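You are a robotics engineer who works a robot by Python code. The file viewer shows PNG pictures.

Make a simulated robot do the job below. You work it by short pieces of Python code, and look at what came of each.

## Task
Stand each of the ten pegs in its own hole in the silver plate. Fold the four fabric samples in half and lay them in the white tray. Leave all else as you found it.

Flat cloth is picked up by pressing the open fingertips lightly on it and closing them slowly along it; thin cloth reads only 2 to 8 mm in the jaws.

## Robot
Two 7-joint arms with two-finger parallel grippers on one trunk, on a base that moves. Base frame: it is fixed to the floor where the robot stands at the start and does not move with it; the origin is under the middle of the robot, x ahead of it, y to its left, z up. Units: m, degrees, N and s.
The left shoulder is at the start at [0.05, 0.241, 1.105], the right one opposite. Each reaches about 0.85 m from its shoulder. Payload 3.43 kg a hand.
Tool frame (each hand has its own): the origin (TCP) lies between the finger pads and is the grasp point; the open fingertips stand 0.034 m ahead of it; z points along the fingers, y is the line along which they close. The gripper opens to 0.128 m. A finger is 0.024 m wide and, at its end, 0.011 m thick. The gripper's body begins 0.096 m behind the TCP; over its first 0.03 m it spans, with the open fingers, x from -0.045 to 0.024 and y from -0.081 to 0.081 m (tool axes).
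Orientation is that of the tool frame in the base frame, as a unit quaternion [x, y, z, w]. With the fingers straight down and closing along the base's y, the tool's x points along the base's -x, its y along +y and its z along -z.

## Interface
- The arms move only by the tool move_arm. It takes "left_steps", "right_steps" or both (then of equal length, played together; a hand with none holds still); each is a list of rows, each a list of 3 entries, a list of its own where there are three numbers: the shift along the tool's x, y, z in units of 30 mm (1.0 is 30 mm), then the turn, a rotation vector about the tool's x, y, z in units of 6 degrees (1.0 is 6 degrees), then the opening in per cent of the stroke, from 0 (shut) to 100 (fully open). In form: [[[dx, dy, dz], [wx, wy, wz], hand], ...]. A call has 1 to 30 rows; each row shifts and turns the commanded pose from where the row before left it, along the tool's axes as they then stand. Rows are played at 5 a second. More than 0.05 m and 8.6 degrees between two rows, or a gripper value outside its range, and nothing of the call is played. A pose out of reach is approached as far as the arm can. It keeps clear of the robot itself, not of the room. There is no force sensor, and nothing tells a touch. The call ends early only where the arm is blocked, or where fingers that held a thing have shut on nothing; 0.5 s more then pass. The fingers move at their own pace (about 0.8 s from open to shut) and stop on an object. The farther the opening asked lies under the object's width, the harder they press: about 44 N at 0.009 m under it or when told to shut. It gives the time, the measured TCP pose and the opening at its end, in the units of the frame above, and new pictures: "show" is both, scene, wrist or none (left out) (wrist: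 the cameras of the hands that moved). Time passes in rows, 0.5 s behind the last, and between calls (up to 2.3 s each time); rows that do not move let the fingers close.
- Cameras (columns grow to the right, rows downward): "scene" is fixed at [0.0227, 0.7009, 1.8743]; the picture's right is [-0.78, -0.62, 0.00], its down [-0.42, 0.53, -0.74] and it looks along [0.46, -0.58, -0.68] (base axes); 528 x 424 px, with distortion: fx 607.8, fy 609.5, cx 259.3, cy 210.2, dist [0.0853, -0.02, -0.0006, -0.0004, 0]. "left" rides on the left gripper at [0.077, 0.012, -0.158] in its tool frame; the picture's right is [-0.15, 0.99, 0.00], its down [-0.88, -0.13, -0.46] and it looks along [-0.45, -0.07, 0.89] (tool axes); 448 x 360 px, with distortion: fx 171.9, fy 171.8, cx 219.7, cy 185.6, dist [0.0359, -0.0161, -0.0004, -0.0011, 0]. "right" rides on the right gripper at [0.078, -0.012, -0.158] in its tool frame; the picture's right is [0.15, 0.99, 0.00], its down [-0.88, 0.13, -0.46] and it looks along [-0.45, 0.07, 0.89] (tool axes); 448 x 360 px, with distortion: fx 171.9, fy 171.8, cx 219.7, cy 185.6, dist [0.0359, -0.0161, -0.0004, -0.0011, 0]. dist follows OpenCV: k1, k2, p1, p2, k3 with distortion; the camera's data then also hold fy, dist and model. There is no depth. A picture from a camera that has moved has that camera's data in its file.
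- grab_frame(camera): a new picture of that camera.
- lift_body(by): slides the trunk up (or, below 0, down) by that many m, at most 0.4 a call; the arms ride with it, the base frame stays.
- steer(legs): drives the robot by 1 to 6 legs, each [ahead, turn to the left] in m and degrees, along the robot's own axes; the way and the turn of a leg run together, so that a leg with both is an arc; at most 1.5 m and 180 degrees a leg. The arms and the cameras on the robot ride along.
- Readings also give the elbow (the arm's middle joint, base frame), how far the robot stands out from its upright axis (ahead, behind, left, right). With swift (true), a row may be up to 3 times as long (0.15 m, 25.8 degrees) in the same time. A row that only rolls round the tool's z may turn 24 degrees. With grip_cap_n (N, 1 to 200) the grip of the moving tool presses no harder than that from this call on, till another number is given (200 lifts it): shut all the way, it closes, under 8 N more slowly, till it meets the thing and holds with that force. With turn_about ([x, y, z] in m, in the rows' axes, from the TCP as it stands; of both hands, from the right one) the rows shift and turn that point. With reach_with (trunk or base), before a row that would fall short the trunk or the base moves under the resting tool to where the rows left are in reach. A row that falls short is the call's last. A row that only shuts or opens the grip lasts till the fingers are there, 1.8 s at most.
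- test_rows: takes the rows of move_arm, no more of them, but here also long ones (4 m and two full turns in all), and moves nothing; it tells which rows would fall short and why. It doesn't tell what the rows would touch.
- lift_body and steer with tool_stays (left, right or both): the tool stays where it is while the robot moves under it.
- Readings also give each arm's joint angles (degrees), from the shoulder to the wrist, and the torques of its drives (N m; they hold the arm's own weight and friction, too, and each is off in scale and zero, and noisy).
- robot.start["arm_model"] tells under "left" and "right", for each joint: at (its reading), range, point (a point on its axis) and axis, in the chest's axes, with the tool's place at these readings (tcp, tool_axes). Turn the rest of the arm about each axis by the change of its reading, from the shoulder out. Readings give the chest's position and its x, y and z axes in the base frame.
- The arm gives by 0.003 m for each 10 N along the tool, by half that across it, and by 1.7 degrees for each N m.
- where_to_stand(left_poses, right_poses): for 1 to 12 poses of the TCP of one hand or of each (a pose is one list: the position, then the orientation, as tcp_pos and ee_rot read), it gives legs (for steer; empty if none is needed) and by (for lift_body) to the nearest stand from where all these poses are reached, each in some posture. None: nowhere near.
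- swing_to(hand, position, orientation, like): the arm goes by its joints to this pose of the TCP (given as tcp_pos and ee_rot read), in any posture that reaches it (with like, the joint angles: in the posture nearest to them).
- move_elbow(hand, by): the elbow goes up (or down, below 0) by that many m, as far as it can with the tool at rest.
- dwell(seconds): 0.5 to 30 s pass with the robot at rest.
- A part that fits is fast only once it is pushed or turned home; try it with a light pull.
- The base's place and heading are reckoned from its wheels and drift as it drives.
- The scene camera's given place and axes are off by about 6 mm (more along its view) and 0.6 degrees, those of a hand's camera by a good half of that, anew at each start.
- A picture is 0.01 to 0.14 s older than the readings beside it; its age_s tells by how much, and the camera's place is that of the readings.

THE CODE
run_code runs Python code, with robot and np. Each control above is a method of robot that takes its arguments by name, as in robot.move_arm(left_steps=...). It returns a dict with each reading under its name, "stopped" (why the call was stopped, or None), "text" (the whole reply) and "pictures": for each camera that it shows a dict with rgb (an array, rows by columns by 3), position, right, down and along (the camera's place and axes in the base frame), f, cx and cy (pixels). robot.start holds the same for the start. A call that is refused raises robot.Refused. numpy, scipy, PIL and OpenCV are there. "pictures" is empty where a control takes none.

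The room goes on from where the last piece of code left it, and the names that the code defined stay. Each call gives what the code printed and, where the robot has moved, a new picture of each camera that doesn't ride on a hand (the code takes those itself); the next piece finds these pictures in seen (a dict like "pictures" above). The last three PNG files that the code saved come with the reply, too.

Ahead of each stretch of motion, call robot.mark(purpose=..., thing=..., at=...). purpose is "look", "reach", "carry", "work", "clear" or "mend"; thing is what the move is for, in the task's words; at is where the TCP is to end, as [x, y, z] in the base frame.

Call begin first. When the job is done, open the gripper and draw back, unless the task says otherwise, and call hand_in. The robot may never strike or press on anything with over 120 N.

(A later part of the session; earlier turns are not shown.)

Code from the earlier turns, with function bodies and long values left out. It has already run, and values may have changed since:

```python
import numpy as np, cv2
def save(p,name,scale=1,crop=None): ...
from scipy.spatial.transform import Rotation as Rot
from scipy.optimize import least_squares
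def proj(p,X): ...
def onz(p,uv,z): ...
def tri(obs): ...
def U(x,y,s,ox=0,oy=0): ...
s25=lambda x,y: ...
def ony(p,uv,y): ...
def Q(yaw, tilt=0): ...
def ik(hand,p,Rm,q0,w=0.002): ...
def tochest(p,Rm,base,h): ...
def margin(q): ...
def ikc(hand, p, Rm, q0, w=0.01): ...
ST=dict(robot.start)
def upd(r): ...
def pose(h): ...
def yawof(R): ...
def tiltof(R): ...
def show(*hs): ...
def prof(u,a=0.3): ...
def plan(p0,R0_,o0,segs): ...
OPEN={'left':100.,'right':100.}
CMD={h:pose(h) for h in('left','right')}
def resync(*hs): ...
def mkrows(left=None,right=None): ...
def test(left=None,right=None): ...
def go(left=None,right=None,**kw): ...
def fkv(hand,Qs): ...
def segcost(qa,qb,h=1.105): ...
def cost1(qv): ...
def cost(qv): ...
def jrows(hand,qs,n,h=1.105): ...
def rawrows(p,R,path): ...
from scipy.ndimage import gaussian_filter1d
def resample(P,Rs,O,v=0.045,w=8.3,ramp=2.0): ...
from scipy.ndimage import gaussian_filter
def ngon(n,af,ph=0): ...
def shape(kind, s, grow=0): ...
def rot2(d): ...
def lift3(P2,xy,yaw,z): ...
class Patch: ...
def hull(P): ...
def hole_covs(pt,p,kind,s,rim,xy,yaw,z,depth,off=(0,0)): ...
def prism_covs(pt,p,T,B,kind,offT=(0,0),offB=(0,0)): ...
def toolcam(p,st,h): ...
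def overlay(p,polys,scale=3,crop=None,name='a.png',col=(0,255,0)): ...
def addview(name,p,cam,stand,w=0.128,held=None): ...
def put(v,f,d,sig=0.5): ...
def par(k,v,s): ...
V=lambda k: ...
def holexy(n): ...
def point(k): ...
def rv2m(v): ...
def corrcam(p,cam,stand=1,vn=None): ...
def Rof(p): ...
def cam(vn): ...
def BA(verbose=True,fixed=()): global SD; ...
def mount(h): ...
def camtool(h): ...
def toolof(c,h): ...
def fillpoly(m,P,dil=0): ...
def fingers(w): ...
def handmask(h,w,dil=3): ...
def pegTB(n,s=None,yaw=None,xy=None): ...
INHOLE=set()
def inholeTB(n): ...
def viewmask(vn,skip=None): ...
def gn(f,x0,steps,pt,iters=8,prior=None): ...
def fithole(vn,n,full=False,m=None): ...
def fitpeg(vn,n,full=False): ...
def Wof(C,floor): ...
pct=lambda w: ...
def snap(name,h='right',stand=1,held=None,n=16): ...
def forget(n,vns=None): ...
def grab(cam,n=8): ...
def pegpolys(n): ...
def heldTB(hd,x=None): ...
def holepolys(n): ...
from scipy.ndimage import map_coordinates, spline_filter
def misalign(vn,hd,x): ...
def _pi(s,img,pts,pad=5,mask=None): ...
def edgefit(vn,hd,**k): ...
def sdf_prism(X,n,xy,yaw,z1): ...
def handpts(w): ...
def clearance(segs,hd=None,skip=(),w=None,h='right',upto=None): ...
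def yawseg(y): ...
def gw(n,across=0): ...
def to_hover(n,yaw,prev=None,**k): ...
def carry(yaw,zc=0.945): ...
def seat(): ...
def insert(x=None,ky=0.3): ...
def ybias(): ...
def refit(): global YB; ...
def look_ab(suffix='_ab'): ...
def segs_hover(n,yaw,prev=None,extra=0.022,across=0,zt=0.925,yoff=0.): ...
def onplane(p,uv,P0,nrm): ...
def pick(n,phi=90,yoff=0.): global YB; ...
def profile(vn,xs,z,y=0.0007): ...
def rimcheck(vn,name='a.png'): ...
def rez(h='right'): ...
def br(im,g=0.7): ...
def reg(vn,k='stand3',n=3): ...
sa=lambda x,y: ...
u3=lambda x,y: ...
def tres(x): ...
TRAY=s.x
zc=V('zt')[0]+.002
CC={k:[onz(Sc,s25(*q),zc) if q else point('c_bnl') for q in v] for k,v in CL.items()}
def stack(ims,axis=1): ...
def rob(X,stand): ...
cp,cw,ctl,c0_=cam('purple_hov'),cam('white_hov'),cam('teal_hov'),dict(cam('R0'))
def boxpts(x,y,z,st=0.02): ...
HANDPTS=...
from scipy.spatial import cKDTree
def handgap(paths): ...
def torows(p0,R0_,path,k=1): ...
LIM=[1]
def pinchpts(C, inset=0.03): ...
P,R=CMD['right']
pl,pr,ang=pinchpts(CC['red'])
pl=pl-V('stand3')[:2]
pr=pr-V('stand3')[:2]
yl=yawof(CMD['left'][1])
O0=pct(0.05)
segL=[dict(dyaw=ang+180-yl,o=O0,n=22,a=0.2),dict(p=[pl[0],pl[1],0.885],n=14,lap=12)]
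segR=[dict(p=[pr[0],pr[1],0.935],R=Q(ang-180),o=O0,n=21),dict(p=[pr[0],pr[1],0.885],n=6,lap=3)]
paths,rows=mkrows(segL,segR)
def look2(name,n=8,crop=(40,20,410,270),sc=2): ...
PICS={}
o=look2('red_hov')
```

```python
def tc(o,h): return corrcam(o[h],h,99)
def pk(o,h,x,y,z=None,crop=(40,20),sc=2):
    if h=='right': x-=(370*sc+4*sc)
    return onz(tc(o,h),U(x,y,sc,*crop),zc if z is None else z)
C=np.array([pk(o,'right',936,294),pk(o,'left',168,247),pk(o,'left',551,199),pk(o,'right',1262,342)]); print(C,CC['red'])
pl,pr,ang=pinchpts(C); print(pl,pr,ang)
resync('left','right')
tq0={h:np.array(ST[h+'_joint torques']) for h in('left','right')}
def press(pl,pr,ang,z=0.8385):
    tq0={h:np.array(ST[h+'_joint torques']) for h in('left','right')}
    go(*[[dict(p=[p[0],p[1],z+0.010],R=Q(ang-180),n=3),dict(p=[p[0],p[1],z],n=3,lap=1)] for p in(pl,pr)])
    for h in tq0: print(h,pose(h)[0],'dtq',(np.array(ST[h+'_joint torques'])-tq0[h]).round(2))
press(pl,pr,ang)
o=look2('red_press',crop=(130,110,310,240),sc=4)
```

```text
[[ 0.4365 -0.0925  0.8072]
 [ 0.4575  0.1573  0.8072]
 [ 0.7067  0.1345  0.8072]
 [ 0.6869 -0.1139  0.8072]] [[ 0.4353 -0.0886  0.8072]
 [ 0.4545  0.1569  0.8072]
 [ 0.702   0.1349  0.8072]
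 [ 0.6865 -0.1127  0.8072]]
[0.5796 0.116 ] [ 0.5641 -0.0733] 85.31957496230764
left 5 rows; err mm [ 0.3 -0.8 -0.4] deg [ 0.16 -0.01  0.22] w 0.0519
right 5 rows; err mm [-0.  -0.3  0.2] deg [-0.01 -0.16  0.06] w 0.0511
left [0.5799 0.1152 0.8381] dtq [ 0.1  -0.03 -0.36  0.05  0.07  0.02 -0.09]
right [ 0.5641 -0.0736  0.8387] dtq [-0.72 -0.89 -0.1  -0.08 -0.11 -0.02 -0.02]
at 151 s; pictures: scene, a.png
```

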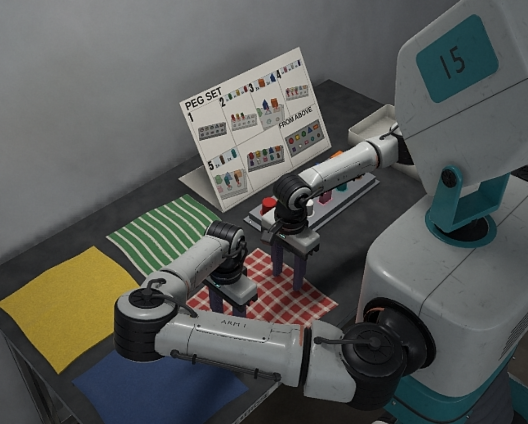

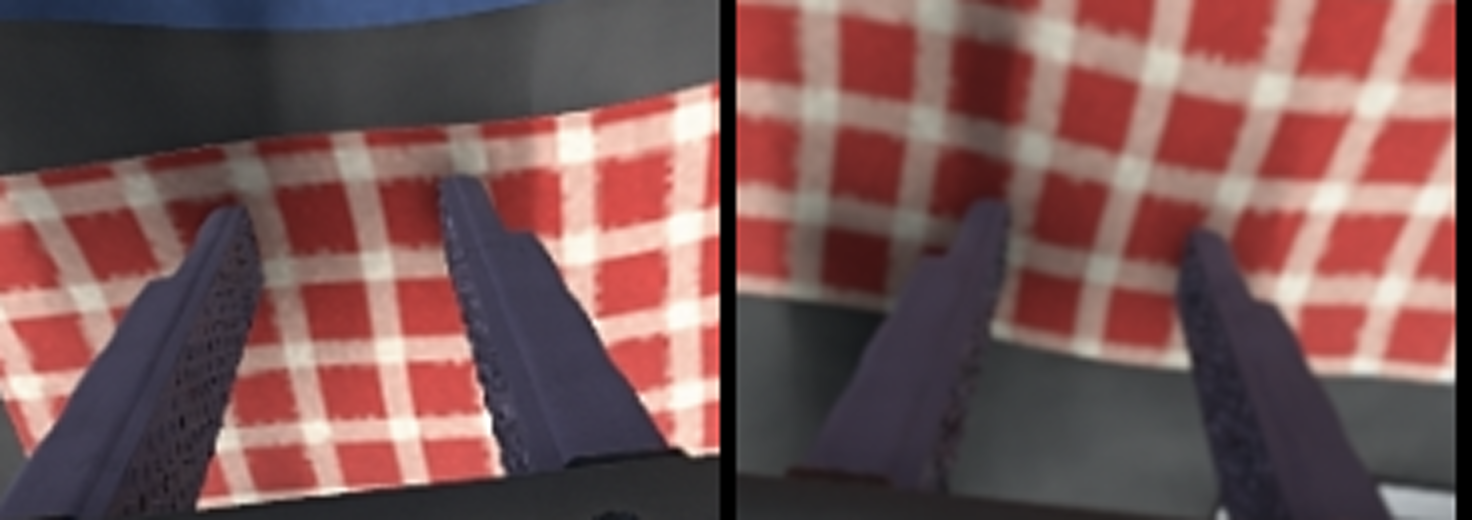

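```python
def nudge(dl,dr,n=2):
    tq0={h:np.array(ST[h+'_joint torques']) for h in('left','right')}
    go([dict(p=CMD['left'][0]+dl,n=n)],[dict(p=CMD['right'][0]+dr,n=n)])
    for h in tq0: print(h,pose(h)[0],'dtq',(np.array(ST[h+'_joint torques'])-tq0[h]).round(2))
nudge([0,0,-0.0025],[0,0,-0.0025])
```

```text
left 2 rows; err mm [ 0.2 -0.9 -0.4] deg [ 0.   -0.    0.06] w 0.0499
right 2 rows; err mm [-0.  -0.2  0.9] deg [-0.01 -0.16  0.06] w 0.0511
left [0.5798 0.1151 0.8356] dtq [ 0.16  0.19 -0.87  0.21 -0.05  0.06  0.02]
right [ 0.5641 -0.0735  0.8369] dtq [ 0.16  0.63 -0.2  -0.15  0.13  0.06  0.  ]
at 153 s; pictures: scene
```

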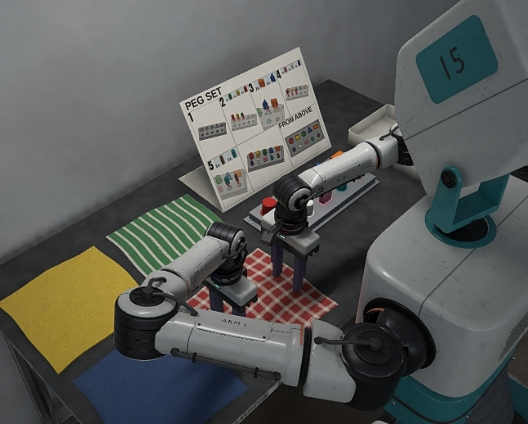

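```python
nudge([0,0,-0.0025],[0,0,-0.001])
```

```text
left 2 rows; err mm [ 0.3 -1.   1.7] deg [ 0.16 -0.01  0.22] w 0.0499
right 2 rows; err mm [ 1.  -0.5  0.8] deg [-0.01 -0.16 -0.1 ] w 0.0499
left [0.5799 0.115  0.8352] dtq [-0.75  0.27 -0.97  0.13  0.04 -0.04 -0.01]
right [ 0.5651 -0.0738  0.8358] dtq [ 0.12 -0.02 -0.13  0.75  0.08 -0.04  0.01]
at 154 s; pictures: scene
```

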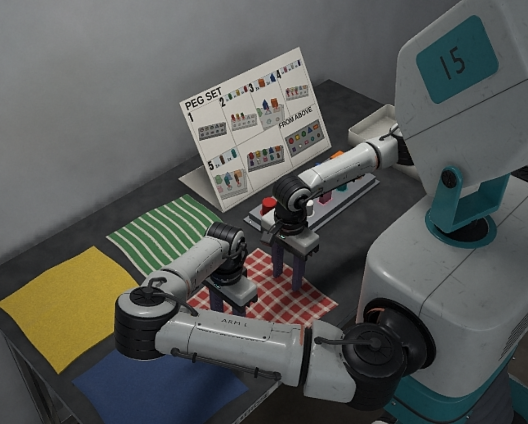

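```python
go(right=[dict(p=CMD['right'][0]+[0,0,-0.002],n=2)]); show('right')
```

```text
right 2 rows; err mm [ 0.4 -0.3  2.5] deg [-0.01 -0.32  0.06] w 0.0499
right [ 0.5645 -0.0736  0.8355] yaw -94.62 tilt [ 0.32 -0.01] w 0.0499 q [76.3, 19.2, -89.3, 95.9, -103.5, 87.5, -13.3] tq [11.27, -1.08, 5.04, 0.7, -0.02, -0.11, -0.09]
t 154.6 base [0.1427, -0.0023, -4.8] chest [0.1404, -0.0, 1.1592] out [0.49, 0.28, 0.48, 0.38]
at 155 s; pictures: scene
```

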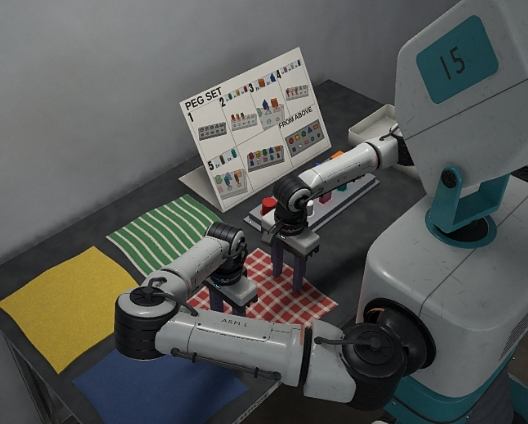

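```python
robot.mark(purpose='work',thing='red checked fabric sample: pinch up its middle line to fold it',at=[(pl[0]+pr[0])/2,(pl[1]+pr[1])/2,0.835])
def pinch(n=9,cap=25):
    segs=[[dict(p=CMD[h][0]+[0,0,0.0004],o=0,n=n,a=0.01),dict(n=2)] for h in('left','right')]
    go(*segs,grip_cap_n=cap); show('left','right')
pinch()
o=look2('red_pinch',crop=(70,50,370,260),sc=2.5); save(br(o['scene']['rgb'],.85),'b.png',4,(150,200,380,400))
```

```text
left 11 rows; err mm [-0.  -1.7  1.4] deg [-0.16  0.01 -0.1 ] w 0.0016
right 11 rows; err mm [0.1 0.5 2.1] deg [ 0.47 -0.34 -0.1 ] w 0.0023
left [0.5796 0.1143 0.8353] yaw -94.78 tilt [-0.01 -0.16] w 0.0016 q [95.0, 36.1, -112.6, 106.2, -91.5, 69.9, 159.6] tq [11.27, 0.78, 3.76, -0.22, -0.25, 0.53, -0.09]
right [ 0.5642 -0.0728  0.8355] yaw -94.78 tilt [0.34 0.47] w 0.0023 q [76.2, 19.5, -89.1, 96.2, -103.5, 87.1, -13.3] tq [11.74, 0.39, 4.76, 0.71, -0.08, 0.56, -0.05]
t 169.2 base [0.1427, -0.0023, -4.8] chest [0.1403, -0.0, 1.1592] out [0.49, 0.28, 0.48, 0.38]
at 169 s; pictures: scene, a.png, b.png
```

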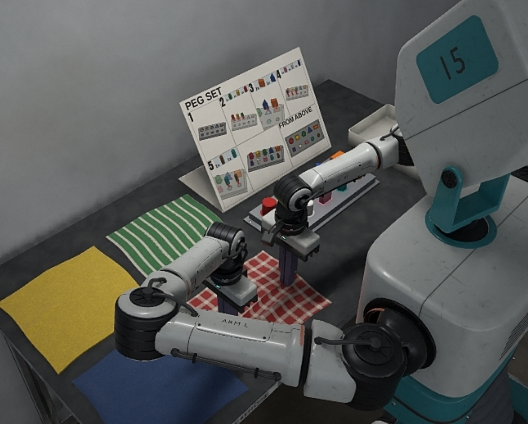

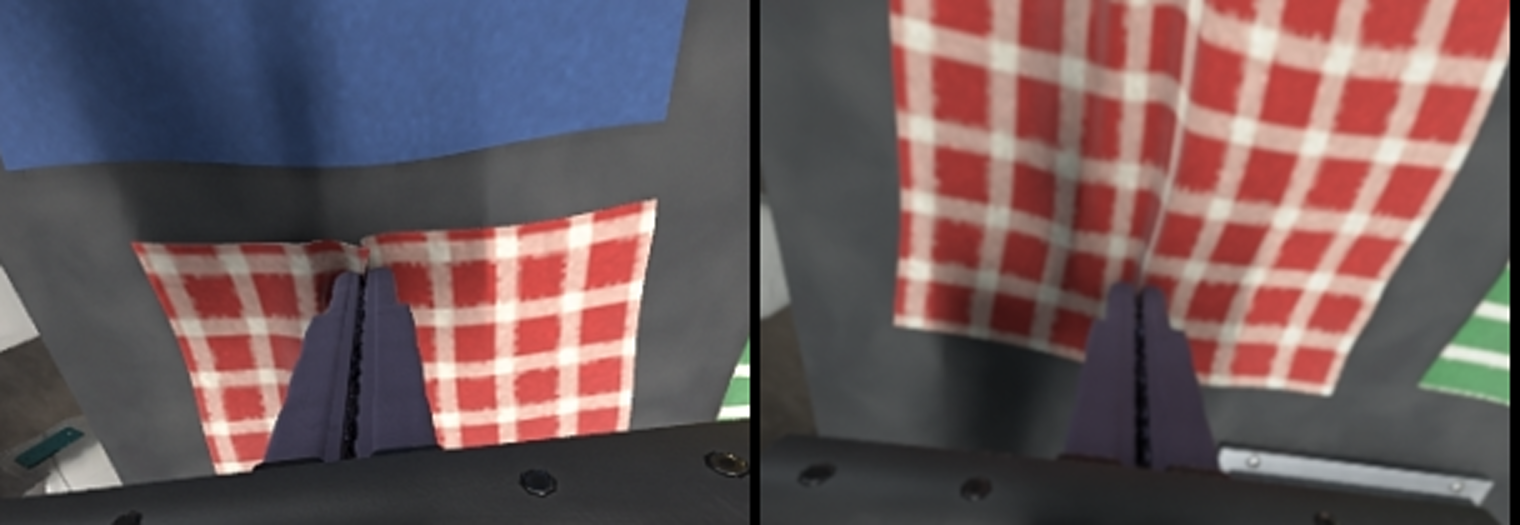

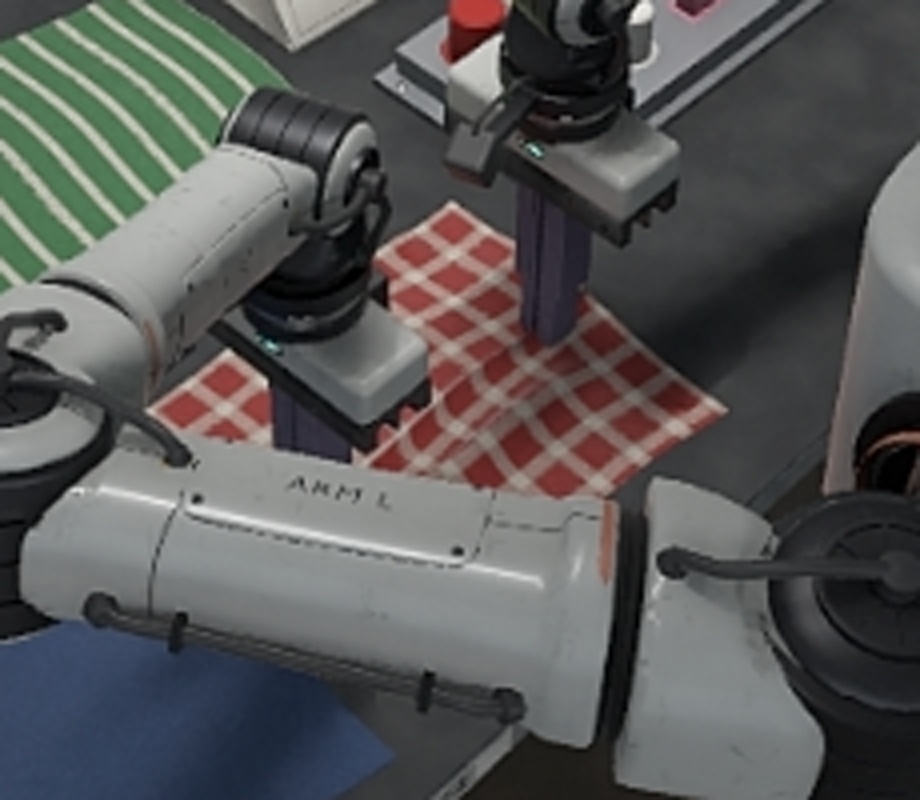

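```python
def pk(o,h,x,y,z=None,crop=(40,20,410,270),sc=2):
    if h=='right': x-=(crop[2]-crop[0]+4)*sc
    return onz(tc(o,h),U(x,y,sc,*crop[:2]),zc if z is None else z)
k=dict(crop=(70,50,370,260),sc=2.5)
C2=np.array([pk(o,'right',895,324,**k),pk(o,'left',132,241,**k),pk(o,'left',657,199,**k),pk(o,'right',1331,394,**k)]); print((C2-C)*1000)
print('flaps mm: left',np.linalg.norm(C2[[1,2],:2]-pl,axis=1)*1000,'right',np.linalg.norm(C2[[0,3],:2]-pr,axis=1)*1000)
robot.mark(purpose='work',thing='red checked fabric sample: lift it by its middle line so it folds in half',at=[(pl[0]+pr[0])/2,(pl[1]+pr[1])/2,1.02])
segs=[[dict(p=[p[0],p[1],1.02],n=14)] for p in(CMD['left'][0],CMD['right'][0])]
test(*segs); go(*segs); show('left','right')
o=look2('red_up',crop=(100,60,340,240),sc=3); save(br(o['scene']['rgb'],.85),'b.png',4,(150,180,380,400))
```

```text
[[ 14.1822   5.1294   0.    ]
 [ 31.9344   4.1121   0.    ]
 [ -2.2585  -4.9429   0.    ]
 [-15.574   -1.6174   0.    ]]
flaps mm: left [101.006  125.5476] right [114.3651 115.2315]
14 rows; every row is in reach
left 14 rows; err mm [-0.3 -1.3 -0.9] deg [-0.24  0.09 -0.1 ] w 0.0016
right 14 rows; err mm [-0.6  0.2  0.3] deg [ 0.48 -0.18 -0.02] w 0.0023
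left [0.5793 0.1147 1.0191] yaw -94.78 tilt [-0.09 -0.24] w 0.0016 q [112.7, 38.4, -100.7, 106.0, -71.8, 88.6, 155.7] tq [12.3, -0.11, 4.82, -2.54, -0.25, 0.82, -0.07]
right [ 0.5635 -0.0731  1.0203] yaw -94.70 tilt [0.18 0.48] w 0.0023 q [95.8, 18.8, -79.6, 96.0, -83.3, 101.0, -11.8] tq [13.89, 0.78, 5.94, -1.17, -0.11, 0.85, -0.07]
t 172.4 base [0.1427, -0.0023, -4.8] chest [0.1407, -0.0001, 1.1602] out [0.49, 0.28, 0.48, 0.38]
at 173 s; pictures: scene, a.png, b.png
```

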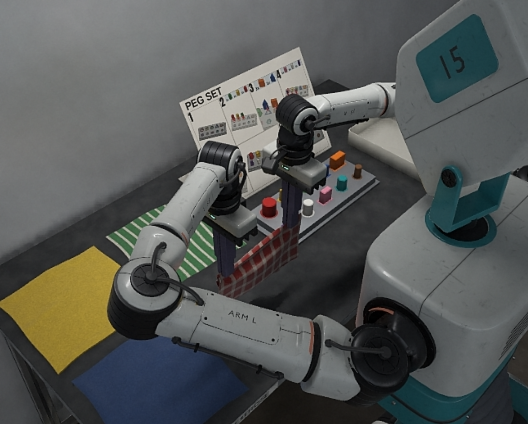

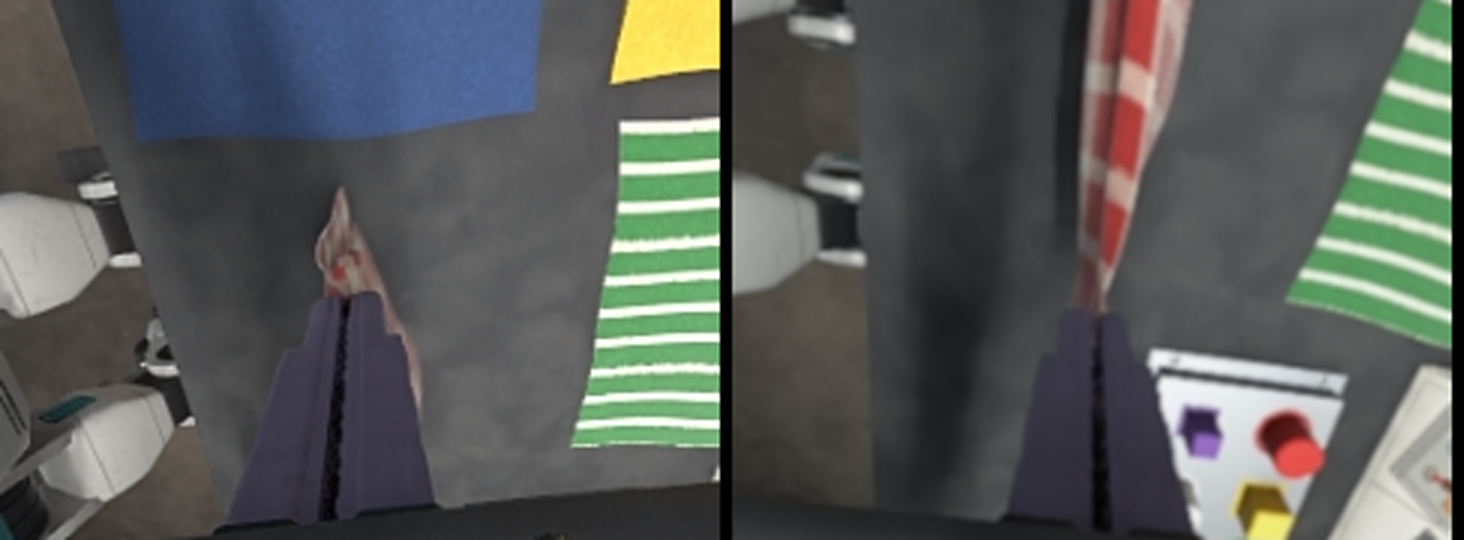

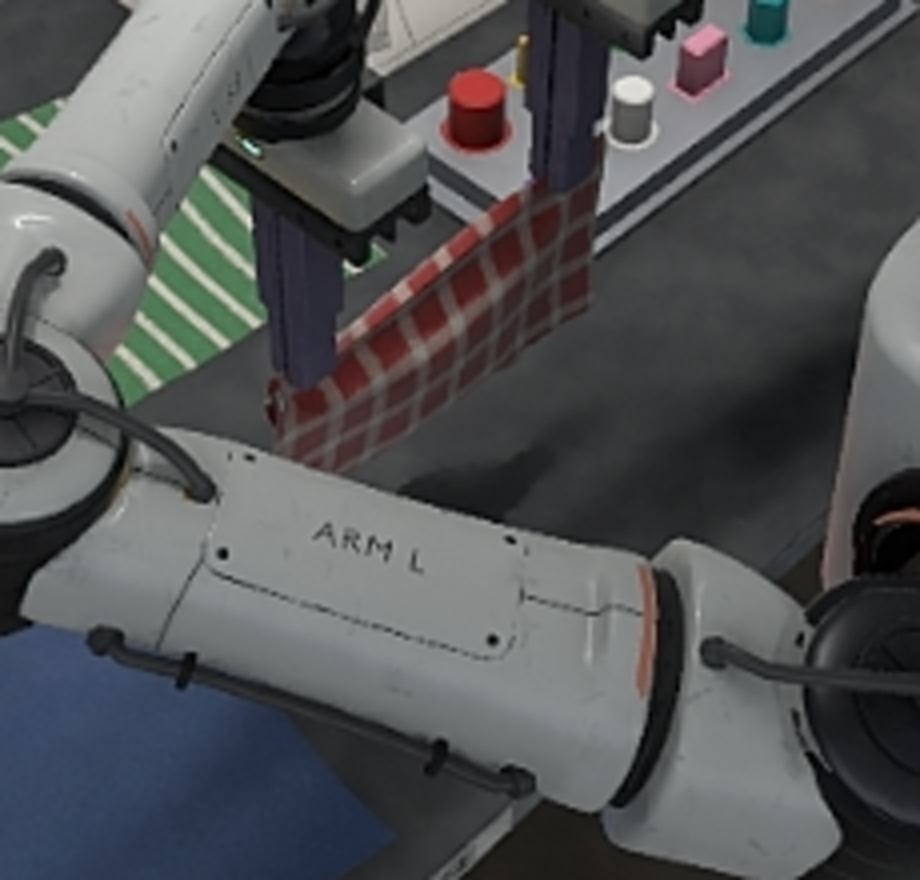

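```python
def tw(u,v): return TRAY[:2]+rot2(TRAY[2])@np.array([u,v])
def edge_clear(b):
    P=np.array([[.09,.19],[.09,-.19],[-.28,.19],[-.28,-.19]])@rot2(b[2]).T+b[:2]
    d=((0.411+0.0912*P[:,1]-P[:,0])*0.996).min()
    K=np.array([[x,y] for x in np.linspace(-.1,.195,6) for y in(-.2,-.13,.13,.2) if not(abs(y)>.19 and x>.1)]+[[.195,.185],[.195,-.185]])@rot2(b[2]).T+b[:2]
    dl=min(np.linalg.norm(K-l,axis=1).min() for l in([.503,.413],[.388,-.787]))-.018
    return d,dl
qL=np.array(ST['left_joint angles']); qR=np.array(ST['right_joint angles'])
for b in([0.12,-0.5,-45],[0.13,-0.45,-45],[0.12,-0.55,-40],[0.13,-0.5,-55],[0.12,-0.5,-35]):
    print(b,np.round(edge_clear(np.array(b)),3))
    for v,z in((0.08,1.02),(-0.06,0.845),(-0.07,0.93)):
        for h,u,q0_ in(('left',.095,qL),('right',-.095,qR)):
            q,e,a=ikc(h,*tochest(np.r_[tw(u,v),z],Q(TRAY[2]-180).as_matrix(),b,1.16),q0_); print('    ',h,v,z,q.round(0),round(e,4),'margin',round(margin(q)))
```

```text
[0.12, -0.5, -45] [0.054 0.211]
     left 0.08 1.02 [ 112.   52. -104.   89.  -77.   93.   75.] 0.0 margin 22
     right 0.08 1.02 [108. -22. -90.  65. -72.  91.  48.] 0.0002 margin 1
     left -0.06 0.845 [ 85.  26. -97.  62. -89.  80.  75.] 0.0 margin 35
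     right -0.06 0.845 [  86.   -4. -100.   73.  -91.   80.   38.] 0.0 margin 19
     left -0.07 0.93 [  96.   25. -101.   61.  -81.   85.   75.] 0.0 margin 30
     right -0.07 0.93 [  99.   -2. -100.   75.  -79.   82.   37.] 0.0 margin 21
[0.13, -0.45, -45] [0.048 0.22 ]
     left 0.08 1.02 [ 111.   43. -105.   82.  -75.   92.   77.] 0.0 margin 23
     right 0.08 1.02 [112. -14. -96.  71. -66.  86.  44.] 0.0 margin 9
     left -0.06 0.845 [ 84.  15. -96.  46. -89.  81.  71.] 0.0 margin 34
     right -0.06 0.845 [  87.    2. -100.   74.  -90.   79.   33.] 0.0 margin 25
     left -0.07 0.93 [ 94.  13. -99.  45. -82.  87.  71.] 0.0 margin 28
     right -0.07 0.93 [  99.    4. -101.   76.  -79.   82.   31.] 0.0 margin 27
[0.12, -0.55, -40] [0.058 0.185]
     left 0.08 1.02 [ 112.   52. -104.   91.  -76.   93.   72.] 0.0 margin 22
     right 0.08 1.02 [109. -22. -90.  68. -71.  89.  56.] 0.0024 margin 1
     left -0.06 0.845 [ 86.  27. -98.  68. -90.  79.  75.] 0.0 margin 36
     right -0.06 0.845 [  87.   -3. -101.   80.  -92.   79.   49.] 0.0 margin 20
     left -0.07 0.93 [  97.   26. -101.   67.  -81.   85.   75.] 0.0 margin 30
     right -0.07 0.93 [ 100.   -1. -100.   82.  -79.   81.   47.] 0.0 margin 22
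[0.13, -0.5, -55] [0.031 0.188]
     left 0.08 1.02 [ 112.   69. -100.  101.  -80.   99.   81.] 0.0 margin 16
     right 0.08 1.02 [110. -22. -90.  73. -70.  82.  45.] 0.0202 margin 1
     left -0.06 0.845 [ 85.  45. -96.  79. -92.  80.  84.] 0.0 margin 35
     right -0.06 0.845 [ 83. -16. -98.  63. -93.  82.  30.] 0.0 margin 7
     left -0.07 0.93 [  97.   44. -101.   79.  -84.   86.   84.] 0.0 margin 29
     right -0.07 0.93 [ 97. -14. -98.  65. -80.  84.  30.] 0.0 margin 9
[0.12, -0.5, -35] [0.072 0.177]
     left 0.08 1.02 [ 110.   34. -105.   76.  -73.   91.   69.] 0.0 margin 24
     right 0.08 1.02 [113. -10. -97.  76. -66.  85.  55.] 0.0 margin 13
     left -0.06 0.845 [ 84.   6. -95.  40. -89.  81.  64.] 0.0 margin 29
     right -0.06 0.845 [  88.   10. -102.   85.  -91.   78.   47.] 0.0 margin 33
     left -0.07 0.93 [ 93.   4. -98.  39. -82.  88.  64.] 0.0 margin 27
     right -0.07 0.93 [ 100.   11. -102.   87.  -79.   81.   45.] 0.0 margin 34
at 173 s; pictures: none, as the robot has not moved
```

```python
def basepose(): b=ST['robot x, y, heading']; return np.array(b,float)
def legs_to(tgt,back=False,b=None):
    b=basepose() if b is None else b; d=np.array(tgt[:2])-b[:2]; L=np.linalg.norm(d); a=np.degrees(np.arctan2(d[1],d[0]))
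    if back: a+=180; L=-L
    w=lambda x:(x+180)%360-180
    return [[0,round(w(a-b[2]),1)],[round(L,4),0],[0,round(w(tgt[2]-a),1)]]
def simlegs(legs,b=None):
    b=(basepose() if b is None else np.array(b,float)).copy(); out=[b.copy()]
    for L,a in legs:
        for i in range(30):
            th=np.radians(b[2]+a/60); b=b+[L/30*np.cos(th),L/30*np.sin(th),a/30]; out.append(b.copy())
    return np.array(out)
def legclear(legs,b=None):
    B=simlegs(legs,b); c=np.array([edge_clear(x) for x in B]); return B[-1].round(3),c.min(0).round(3)
TSTAND=[0.125,-0.47,-40]
legs=legs_to(TSTAND); print(legs,legclear(legs))
robot.mark(purpose='carry',thing='folded red fabric sample to the white tray',at=[TRAY[0],TRAY[1],0.85])
r=upd(robot.steer(legs=legs)); resync('left','right'); show('left','right')
o=look2('red_tray0',crop=(0,0,448,300),sc=1.7)
```

```text
[[0, np.float64(-87.4)], [np.float64(0.468), 0], [0, np.float64(52.2)]] (array([  0.125,  -0.47 , -40.   ]), array([0.032, 0.126]))
left [ 0.5503 -0.6279  1.0193] yaw -129.43 tilt [-0.26  0.01] w 0.0016 q [112.7, 38.3, -100.6, 105.8, -71.8, 88.7, 156.2] tq [12.48, -0.31, 4.88, -2.66, -0.36, 0.84, -0.1]
right [ 0.4297 -0.7726  1.0207] yaw -129.43 tilt [0.41 0.2 ] w 0.0023 q [95.8, 18.7, -79.6, 95.8, -83.2, 101.1, -12.0] tq [13.24, 1.41, 5.6, -0.41, -0.19, 0.72, -0.05]
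t 182.6 base [0.1219, -0.4728, -39.8] chest [0.1251, -0.4704, 1.1602] out [0.49, 0.28, 0.48, 0.38]
at 183 s; pictures: scene, a.png
```

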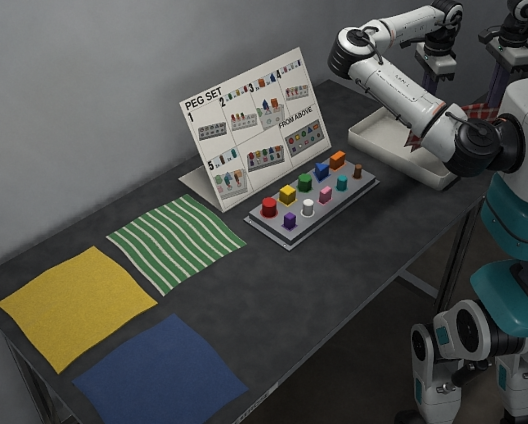

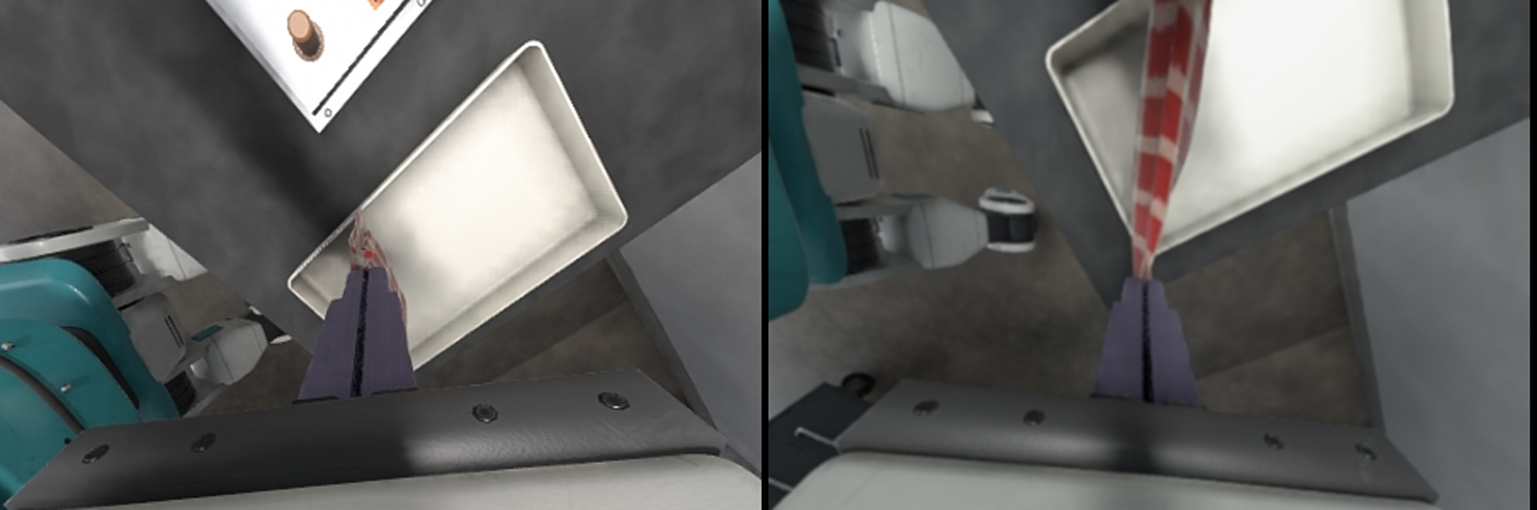

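```python
def trayrect(T,z=None,g=0):
    a,b=T[3]/2+g,T[4]/2+g; P=np.array([[a,b],[-a,b],[-a,-b],[a,-b],[a,b]]); P=np.concatenate([np.linspace(p,q,10) for p,q in zip(P[:-1],P[1:])])
    return lift3(P,T[:2],T[2],T[5] if z is None else z)
def trayfit(o,hs=('left','right'),name='a.png',T0=None):
    T=(TRAY if T0 is None else T0).copy(); zb=V('zt')[0]+0.003
    for rngpx in(9,4,2.5):
        S=[]
        for h in hs:
            c=tc(o,h); g=gaussian_filter(o[h]['rgb'].astype(float).mean(2),0.6); m=handmask(h,o['st'][h+'_width'],4)
            for k,(nx,ny) in dict(F=(1,0),N=(-1,0),L=(0,1),R=(0,-1)).items():
                for t in np.linspace(-.8,.8,15):
                    l=np.array([nx*T[3]/2+abs(ny)*t*T[3]/2,ny*T[4]/2+abs(nx)*t*T[4]/2]); nn=np.r_[rot2(T[2])@[nx,ny],0]; X=np.r_[T[:2]+rot2(T[2])@l,T[5]]
                    if (c['position']-X)@nn>-0.005: continue
                    cc=(X-c['position'])@c['_R']
                    if cc[2]<.05 or np.hypot(*cc[:2])>1.4*cc[2]: continue
                    q=proj(c,X)[0]; d=proj(c,X+nn*.001)[0]-q; d/=np.linalg.norm(d); s=np.arange(-rngpx,rngpx,.1); pp=q+s[:,None]*d
                    if pp.min()<2 or pp[:,0].max()>445 or pp[:,1].max()>357 or not m[pp[:,1].astype(int),pp[:,0].astype(int)].all(): continue
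                    pr=map_coordinates(g,[pp[:,1],pp[:,0]],order=1); gr=-np.gradient(gaussian_filter1d(pr,4),.1); i=np.argmax(gr)
                    if gr[i]>12: S.append((k,onz(c,pp[i],T[5])[:2]))
        def f(x):
            r=[]
            for k,X in S:
                l=(X-x[:2])@rot2(x[2]); r.append(dict(L=l[1]-T[4]/2-.001,R=l[1]+T[4]/2+.001,F=l[0]-T[3]/2-.001,N=l[0]+T[3]/2+.001)[k]*1000)
            return np.r_[r,(x-TRAY[:3])/[.02,.02,3]]
        s=least_squares(f,T[:3],loss='soft_l1',x_scale=[.001,.001,.3]); T[:3]=s.x
    print('tray in told frame',T,'shift mm',((T-TRAY)[:2]*1000).round(1),'n',{k:sum(a==k for a,_ in S) for k in'FNLR'},'mad',np.median(np.abs(s.fun[:-3])).round(2))
    if name: save(stack([overlay(tc(o,h),[trayrect(T)],1.7,(0,0,448,300),None) for h in hs]),name)
    return T
TT=trayfit(o)
print('caster',onz(tc(o,'right'),U(860-768,385,1.7),0.03),onz(tc(o,'right'),U(870-768,420,1.7),0.15))
```

```text
tray in told frame [ 0.5927 -0.7016 -5.1374  0.3168  0.1988  0.8517] shift mm [ 1.6 -0. ] n {'F': 4, 'N': 17, 'L': 2, 'R': 27} mad 0.26
caster [-1.1836 -0.8078  0.03  ] [-1.1531 -0.9521  0.15  ]
at 183 s; pictures: a.png
```

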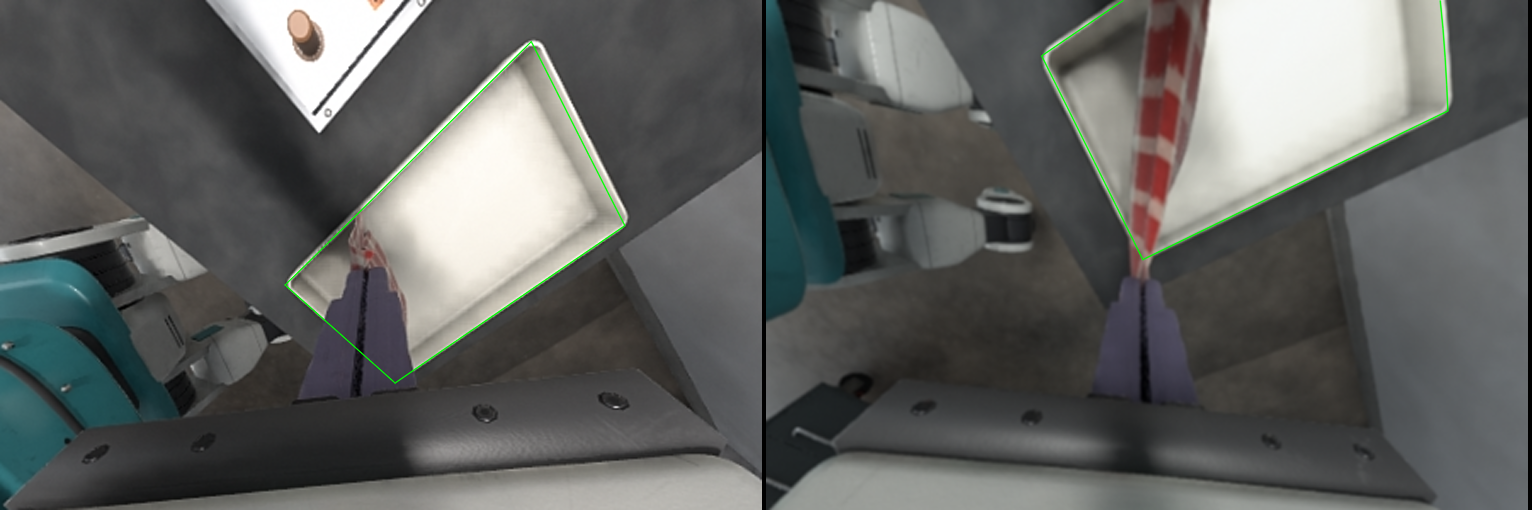

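```python
def pair():
    (pl,Rl),(pr,Rr)=CMD['left'],CMD['right']; c=(pl+pr)/2; a=np.degrees(np.arctan2(*(pl-pr)[1::-1])); return c,a
def pairplan(segs):
    c,a=pair(); Rm=Rot.from_euler('z',a,degrees=True); path=plan(c,Rm,OPEN['left'],segs); out=[]
    for h in('left','right'):
        P,R=CMD[h]; dp=Rm.inv().apply(P-c); dR=Rm.inv()*R
        out.append([(p+Rr.apply(dp),Rr*dR,o) for p,Rr,o in path])
    return out
def tv(v,z,u=0.): return np.r_[TT[:2]+rot2(TT[2])@np.array([u,v]),z]
c,a=pair(); print(c,a)
segs=[dict(p=tv(0.072,1.02),dyaw=TT[2]-a,n=13),dict(p=tv(0.072,0.975),n=5,lap=1)]
pp=pairplan(segs); test(*pp); go(*pp); show('left','right')
o=look2('red_tray1',crop=(60,40,380,260),sc=2.3); save(br(o['scene']['rgb'],.85),'b.png',5,(320,40,528,220))
```

```text
[ 0.49   -0.7003  1.02  ] 50.19053441484295
17 rows; every row is in reach
left 17 rows; err mm [-0.4  0.1 -0.2] deg [-0.08  0.2   0.29] w 0.0016
right 17 rows; err mm [ 0.8 -0.4  0.3] deg [ 0.08 -0.4   0.29] w 0.0023
left [ 0.6926 -0.6383  0.9741] yaw 175.53 tilt [-0.34  0.13] w 0.0016 q [101.3, 37.6, -98.9, 78.6, -80.5, 90.1, 75.7] tq [14.59, 0.03, 5.49, -1.63, -0.66, -0.32, 0.07]
right [ 0.5062 -0.6219  0.976 ] yaw 175.53 tilt [ 0.8  -0.15] w 0.0023 q [95.8, -9.3, -86.8, 77.4, -85.6, 93.1, 51.6] tq [12.39, 0.67, 6.05, 0.12, 0.37, 0.3, -0.03]
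t 186.2 base [0.1219, -0.4728, -39.7] chest [0.1251, -0.4705, 1.1602] out [0.64, 0.28, 0.48, 0.3]
at 190 s; pictures: scene, a.png, b.png
```

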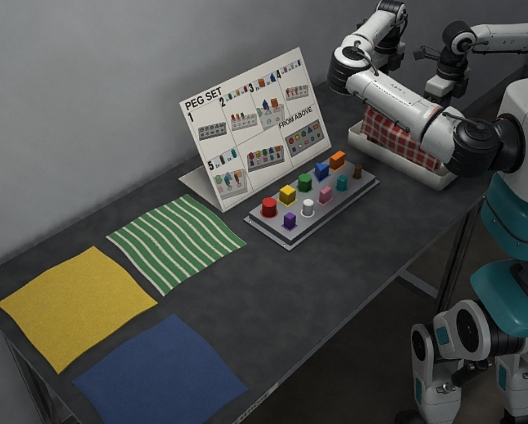

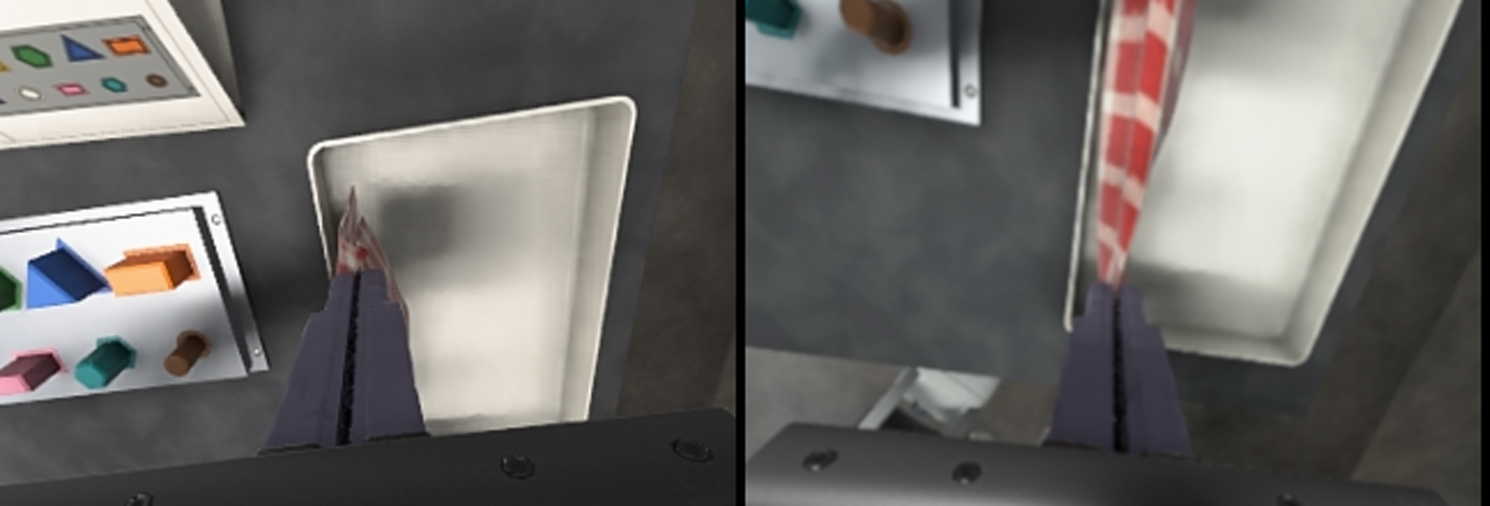

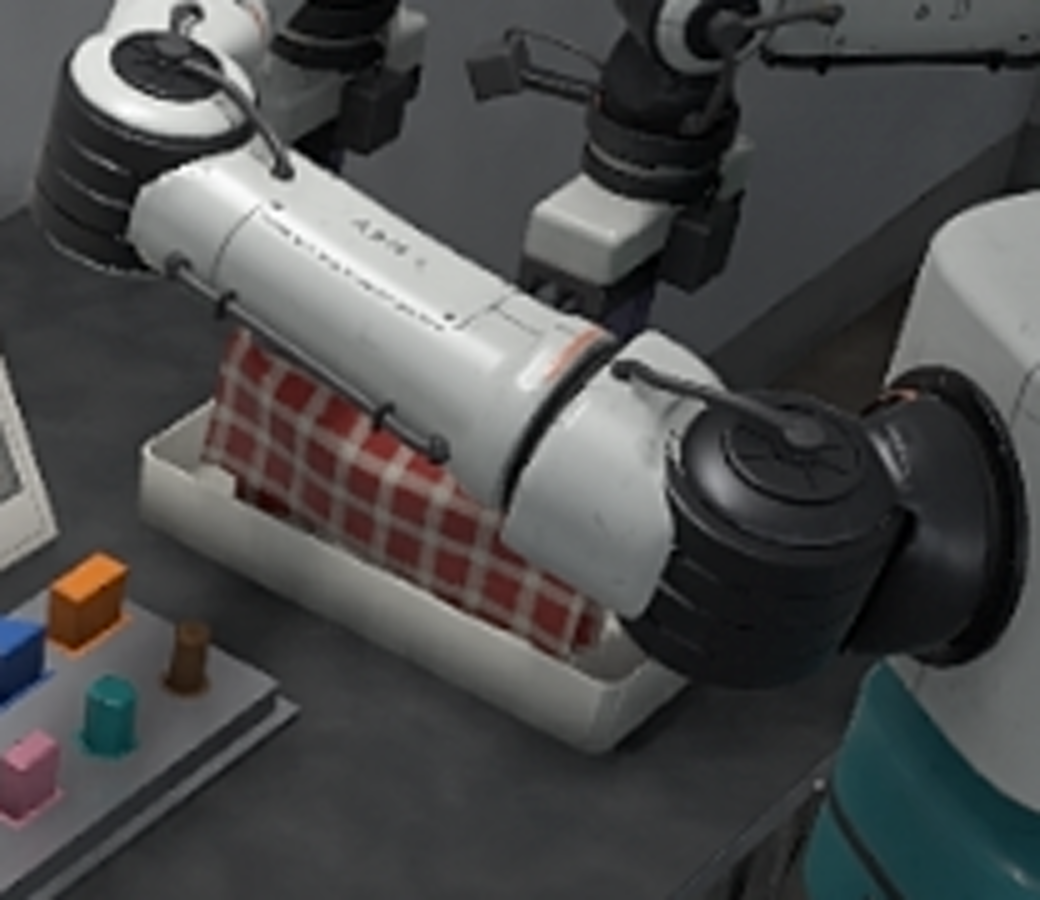

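```python
from scipy.interpolate import PchipInterpolator
def laypath(pts,n=16,slack=0.002,u=0.):
    pts=np.array(pts,float); s=np.r_[0,np.cumsum(np.linalg.norm(np.diff(pts,axis=0),axis=1))]; f=PchipInterpolator(s,pts)
    c,a=pair(); out=[[],[]]; e=np.r_[rot2(a)[:,0],0]; c0=tv(*pts[0],u)
    for k in range(1,n+1):
        w=float(prof(k/n,0.2)); v,z=f(w*s[-1])
        for i,(h,sg) in enumerate((('left',1),('right',-1))):
            P,R=CMD[h]; out[i].append((P+tv(v,z,u)-c0+(c0-c)*min(1,w*4)-sg*e*slack/2*w,R,OPEN[h]))
    return out
robot.mark(purpose='carry',thing='folded red fabric sample: lay it flat in the white tray',at=tv(-0.055,0.848).tolist())
pp=laypath([(0.072,0.975),(0.064,0.953),(0.035,0.922),(-0.01,0.883),(-0.055,0.848)]); test(*pp); go(*pp); show('left','right')
o=look2('red_tray2',crop=(60,40,380,260),sc=2.3); save(br(o['scene']['rgb'],.85),'b.png',5,(320,40,528,220))
```

```text
16 rows; every row is in reach
left 16 rows; err mm [-0.4  0.5  0. ] deg [-0.08  0.2   0.29] w 0.0016
right 16 rows; err mm [-0.3 -0.3 -0.1] deg [-0.25 -0.04 -0.17] w 0.0023
left [ 0.6802 -0.7643  0.8473] yaw 175.53 tilt [-0.34  0.13] w 0.0016 q [86.6, 9.8, -101.9, 43.3, -82.9, 79.3, 68.4] tq [17.69, 1.39, 3.13, -1.19, -0.34, -0.17, -0.04]
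right [ 0.4947 -0.7484  0.8486] yaw 175.07 tilt [ 0.44 -0.48] w 0.0023 q [84.5, 6.5, -96.7, 79.9, -94.8, 81.7, 39.2] tq [14.17, -0.24, 6.05, 1.14, 0.23, 0.27, -0.08]
t 193.6 base [0.1219, -0.4728, -39.7] chest [0.125, -0.4704, 1.1604] out [0.71, 0.28, 0.34, 0.32]
at 194 s; pictures: scene, a.png, b.png
```

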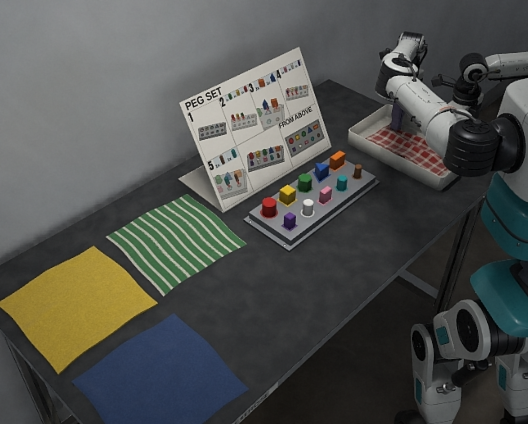

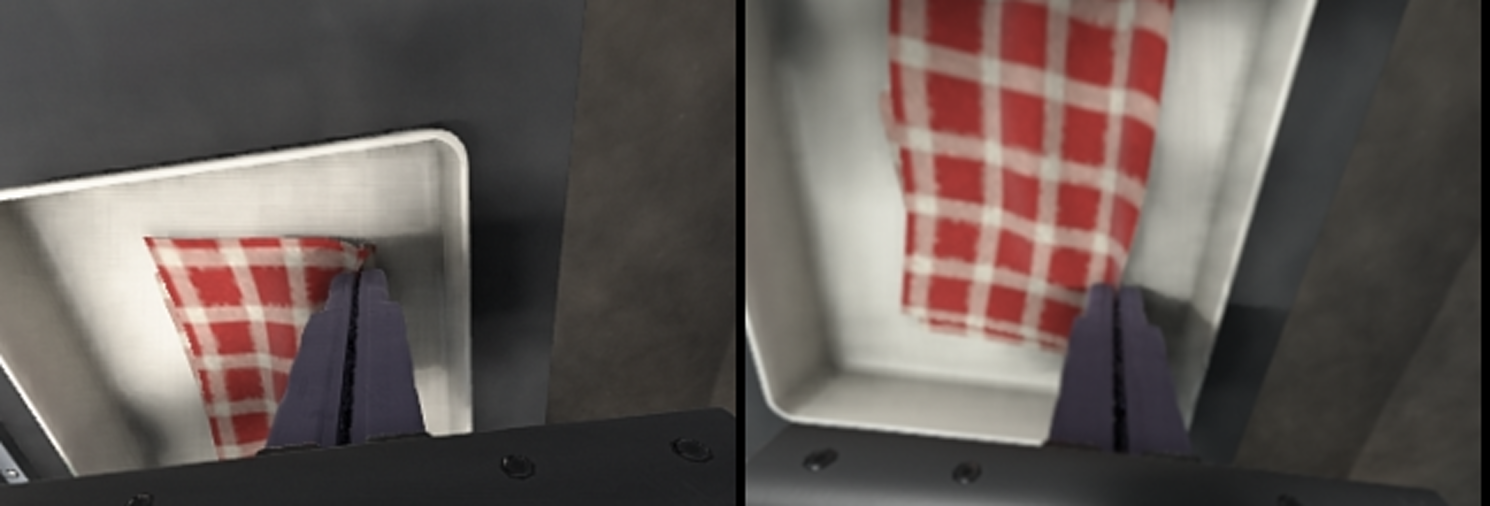

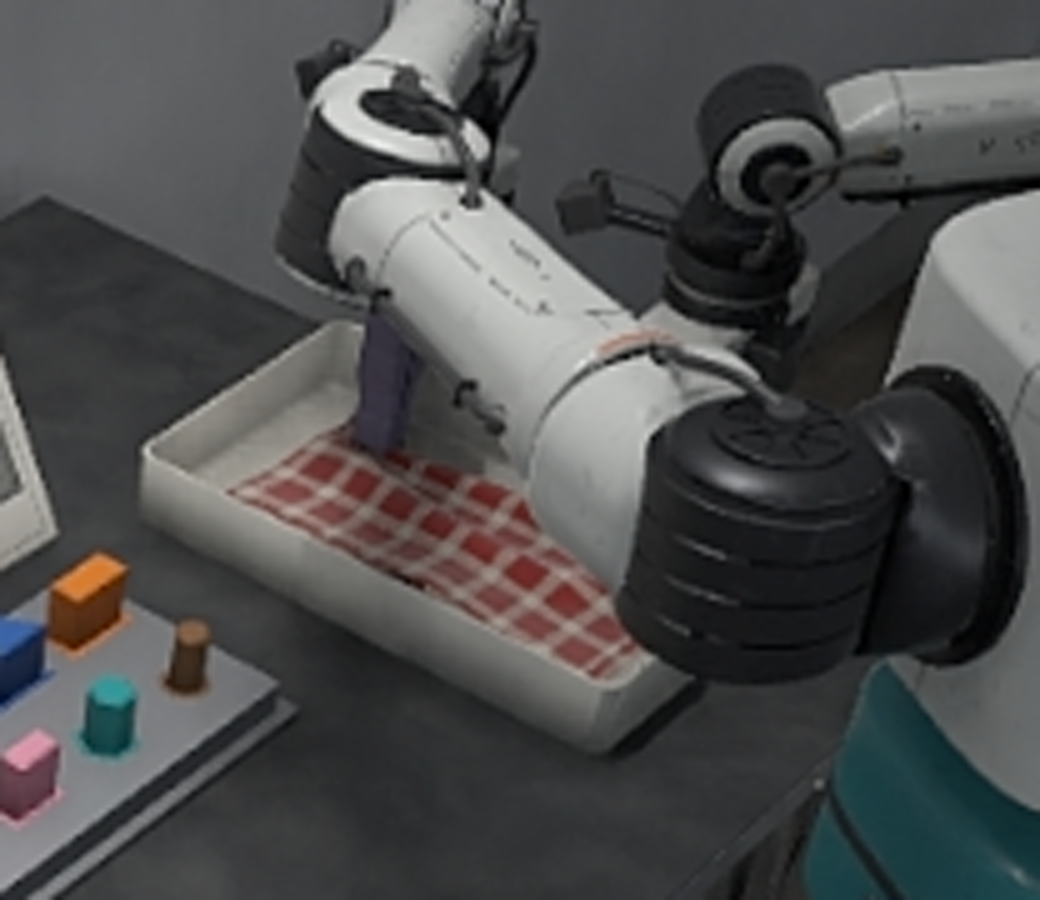

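```python
o=look2('red_tray2',n=24)
save(o['left']['rgb'],'a.png',9,(105,120,245,245))
save(stack([cv2.resize(br(PICS[k]['scene']['rgb'],.8)[100:185,345:455],None,fx=7,fy=7,interpolation=cv2.INTER_CUBIC) for k in('red_tray1','red_tray2')]),'b.png')
save(PICS['red_tray1']['left']['rgb'],'c.png',10,(180,105,260,200))
```

```text
at 194 s; pictures: a.png, b.png, c.png
```

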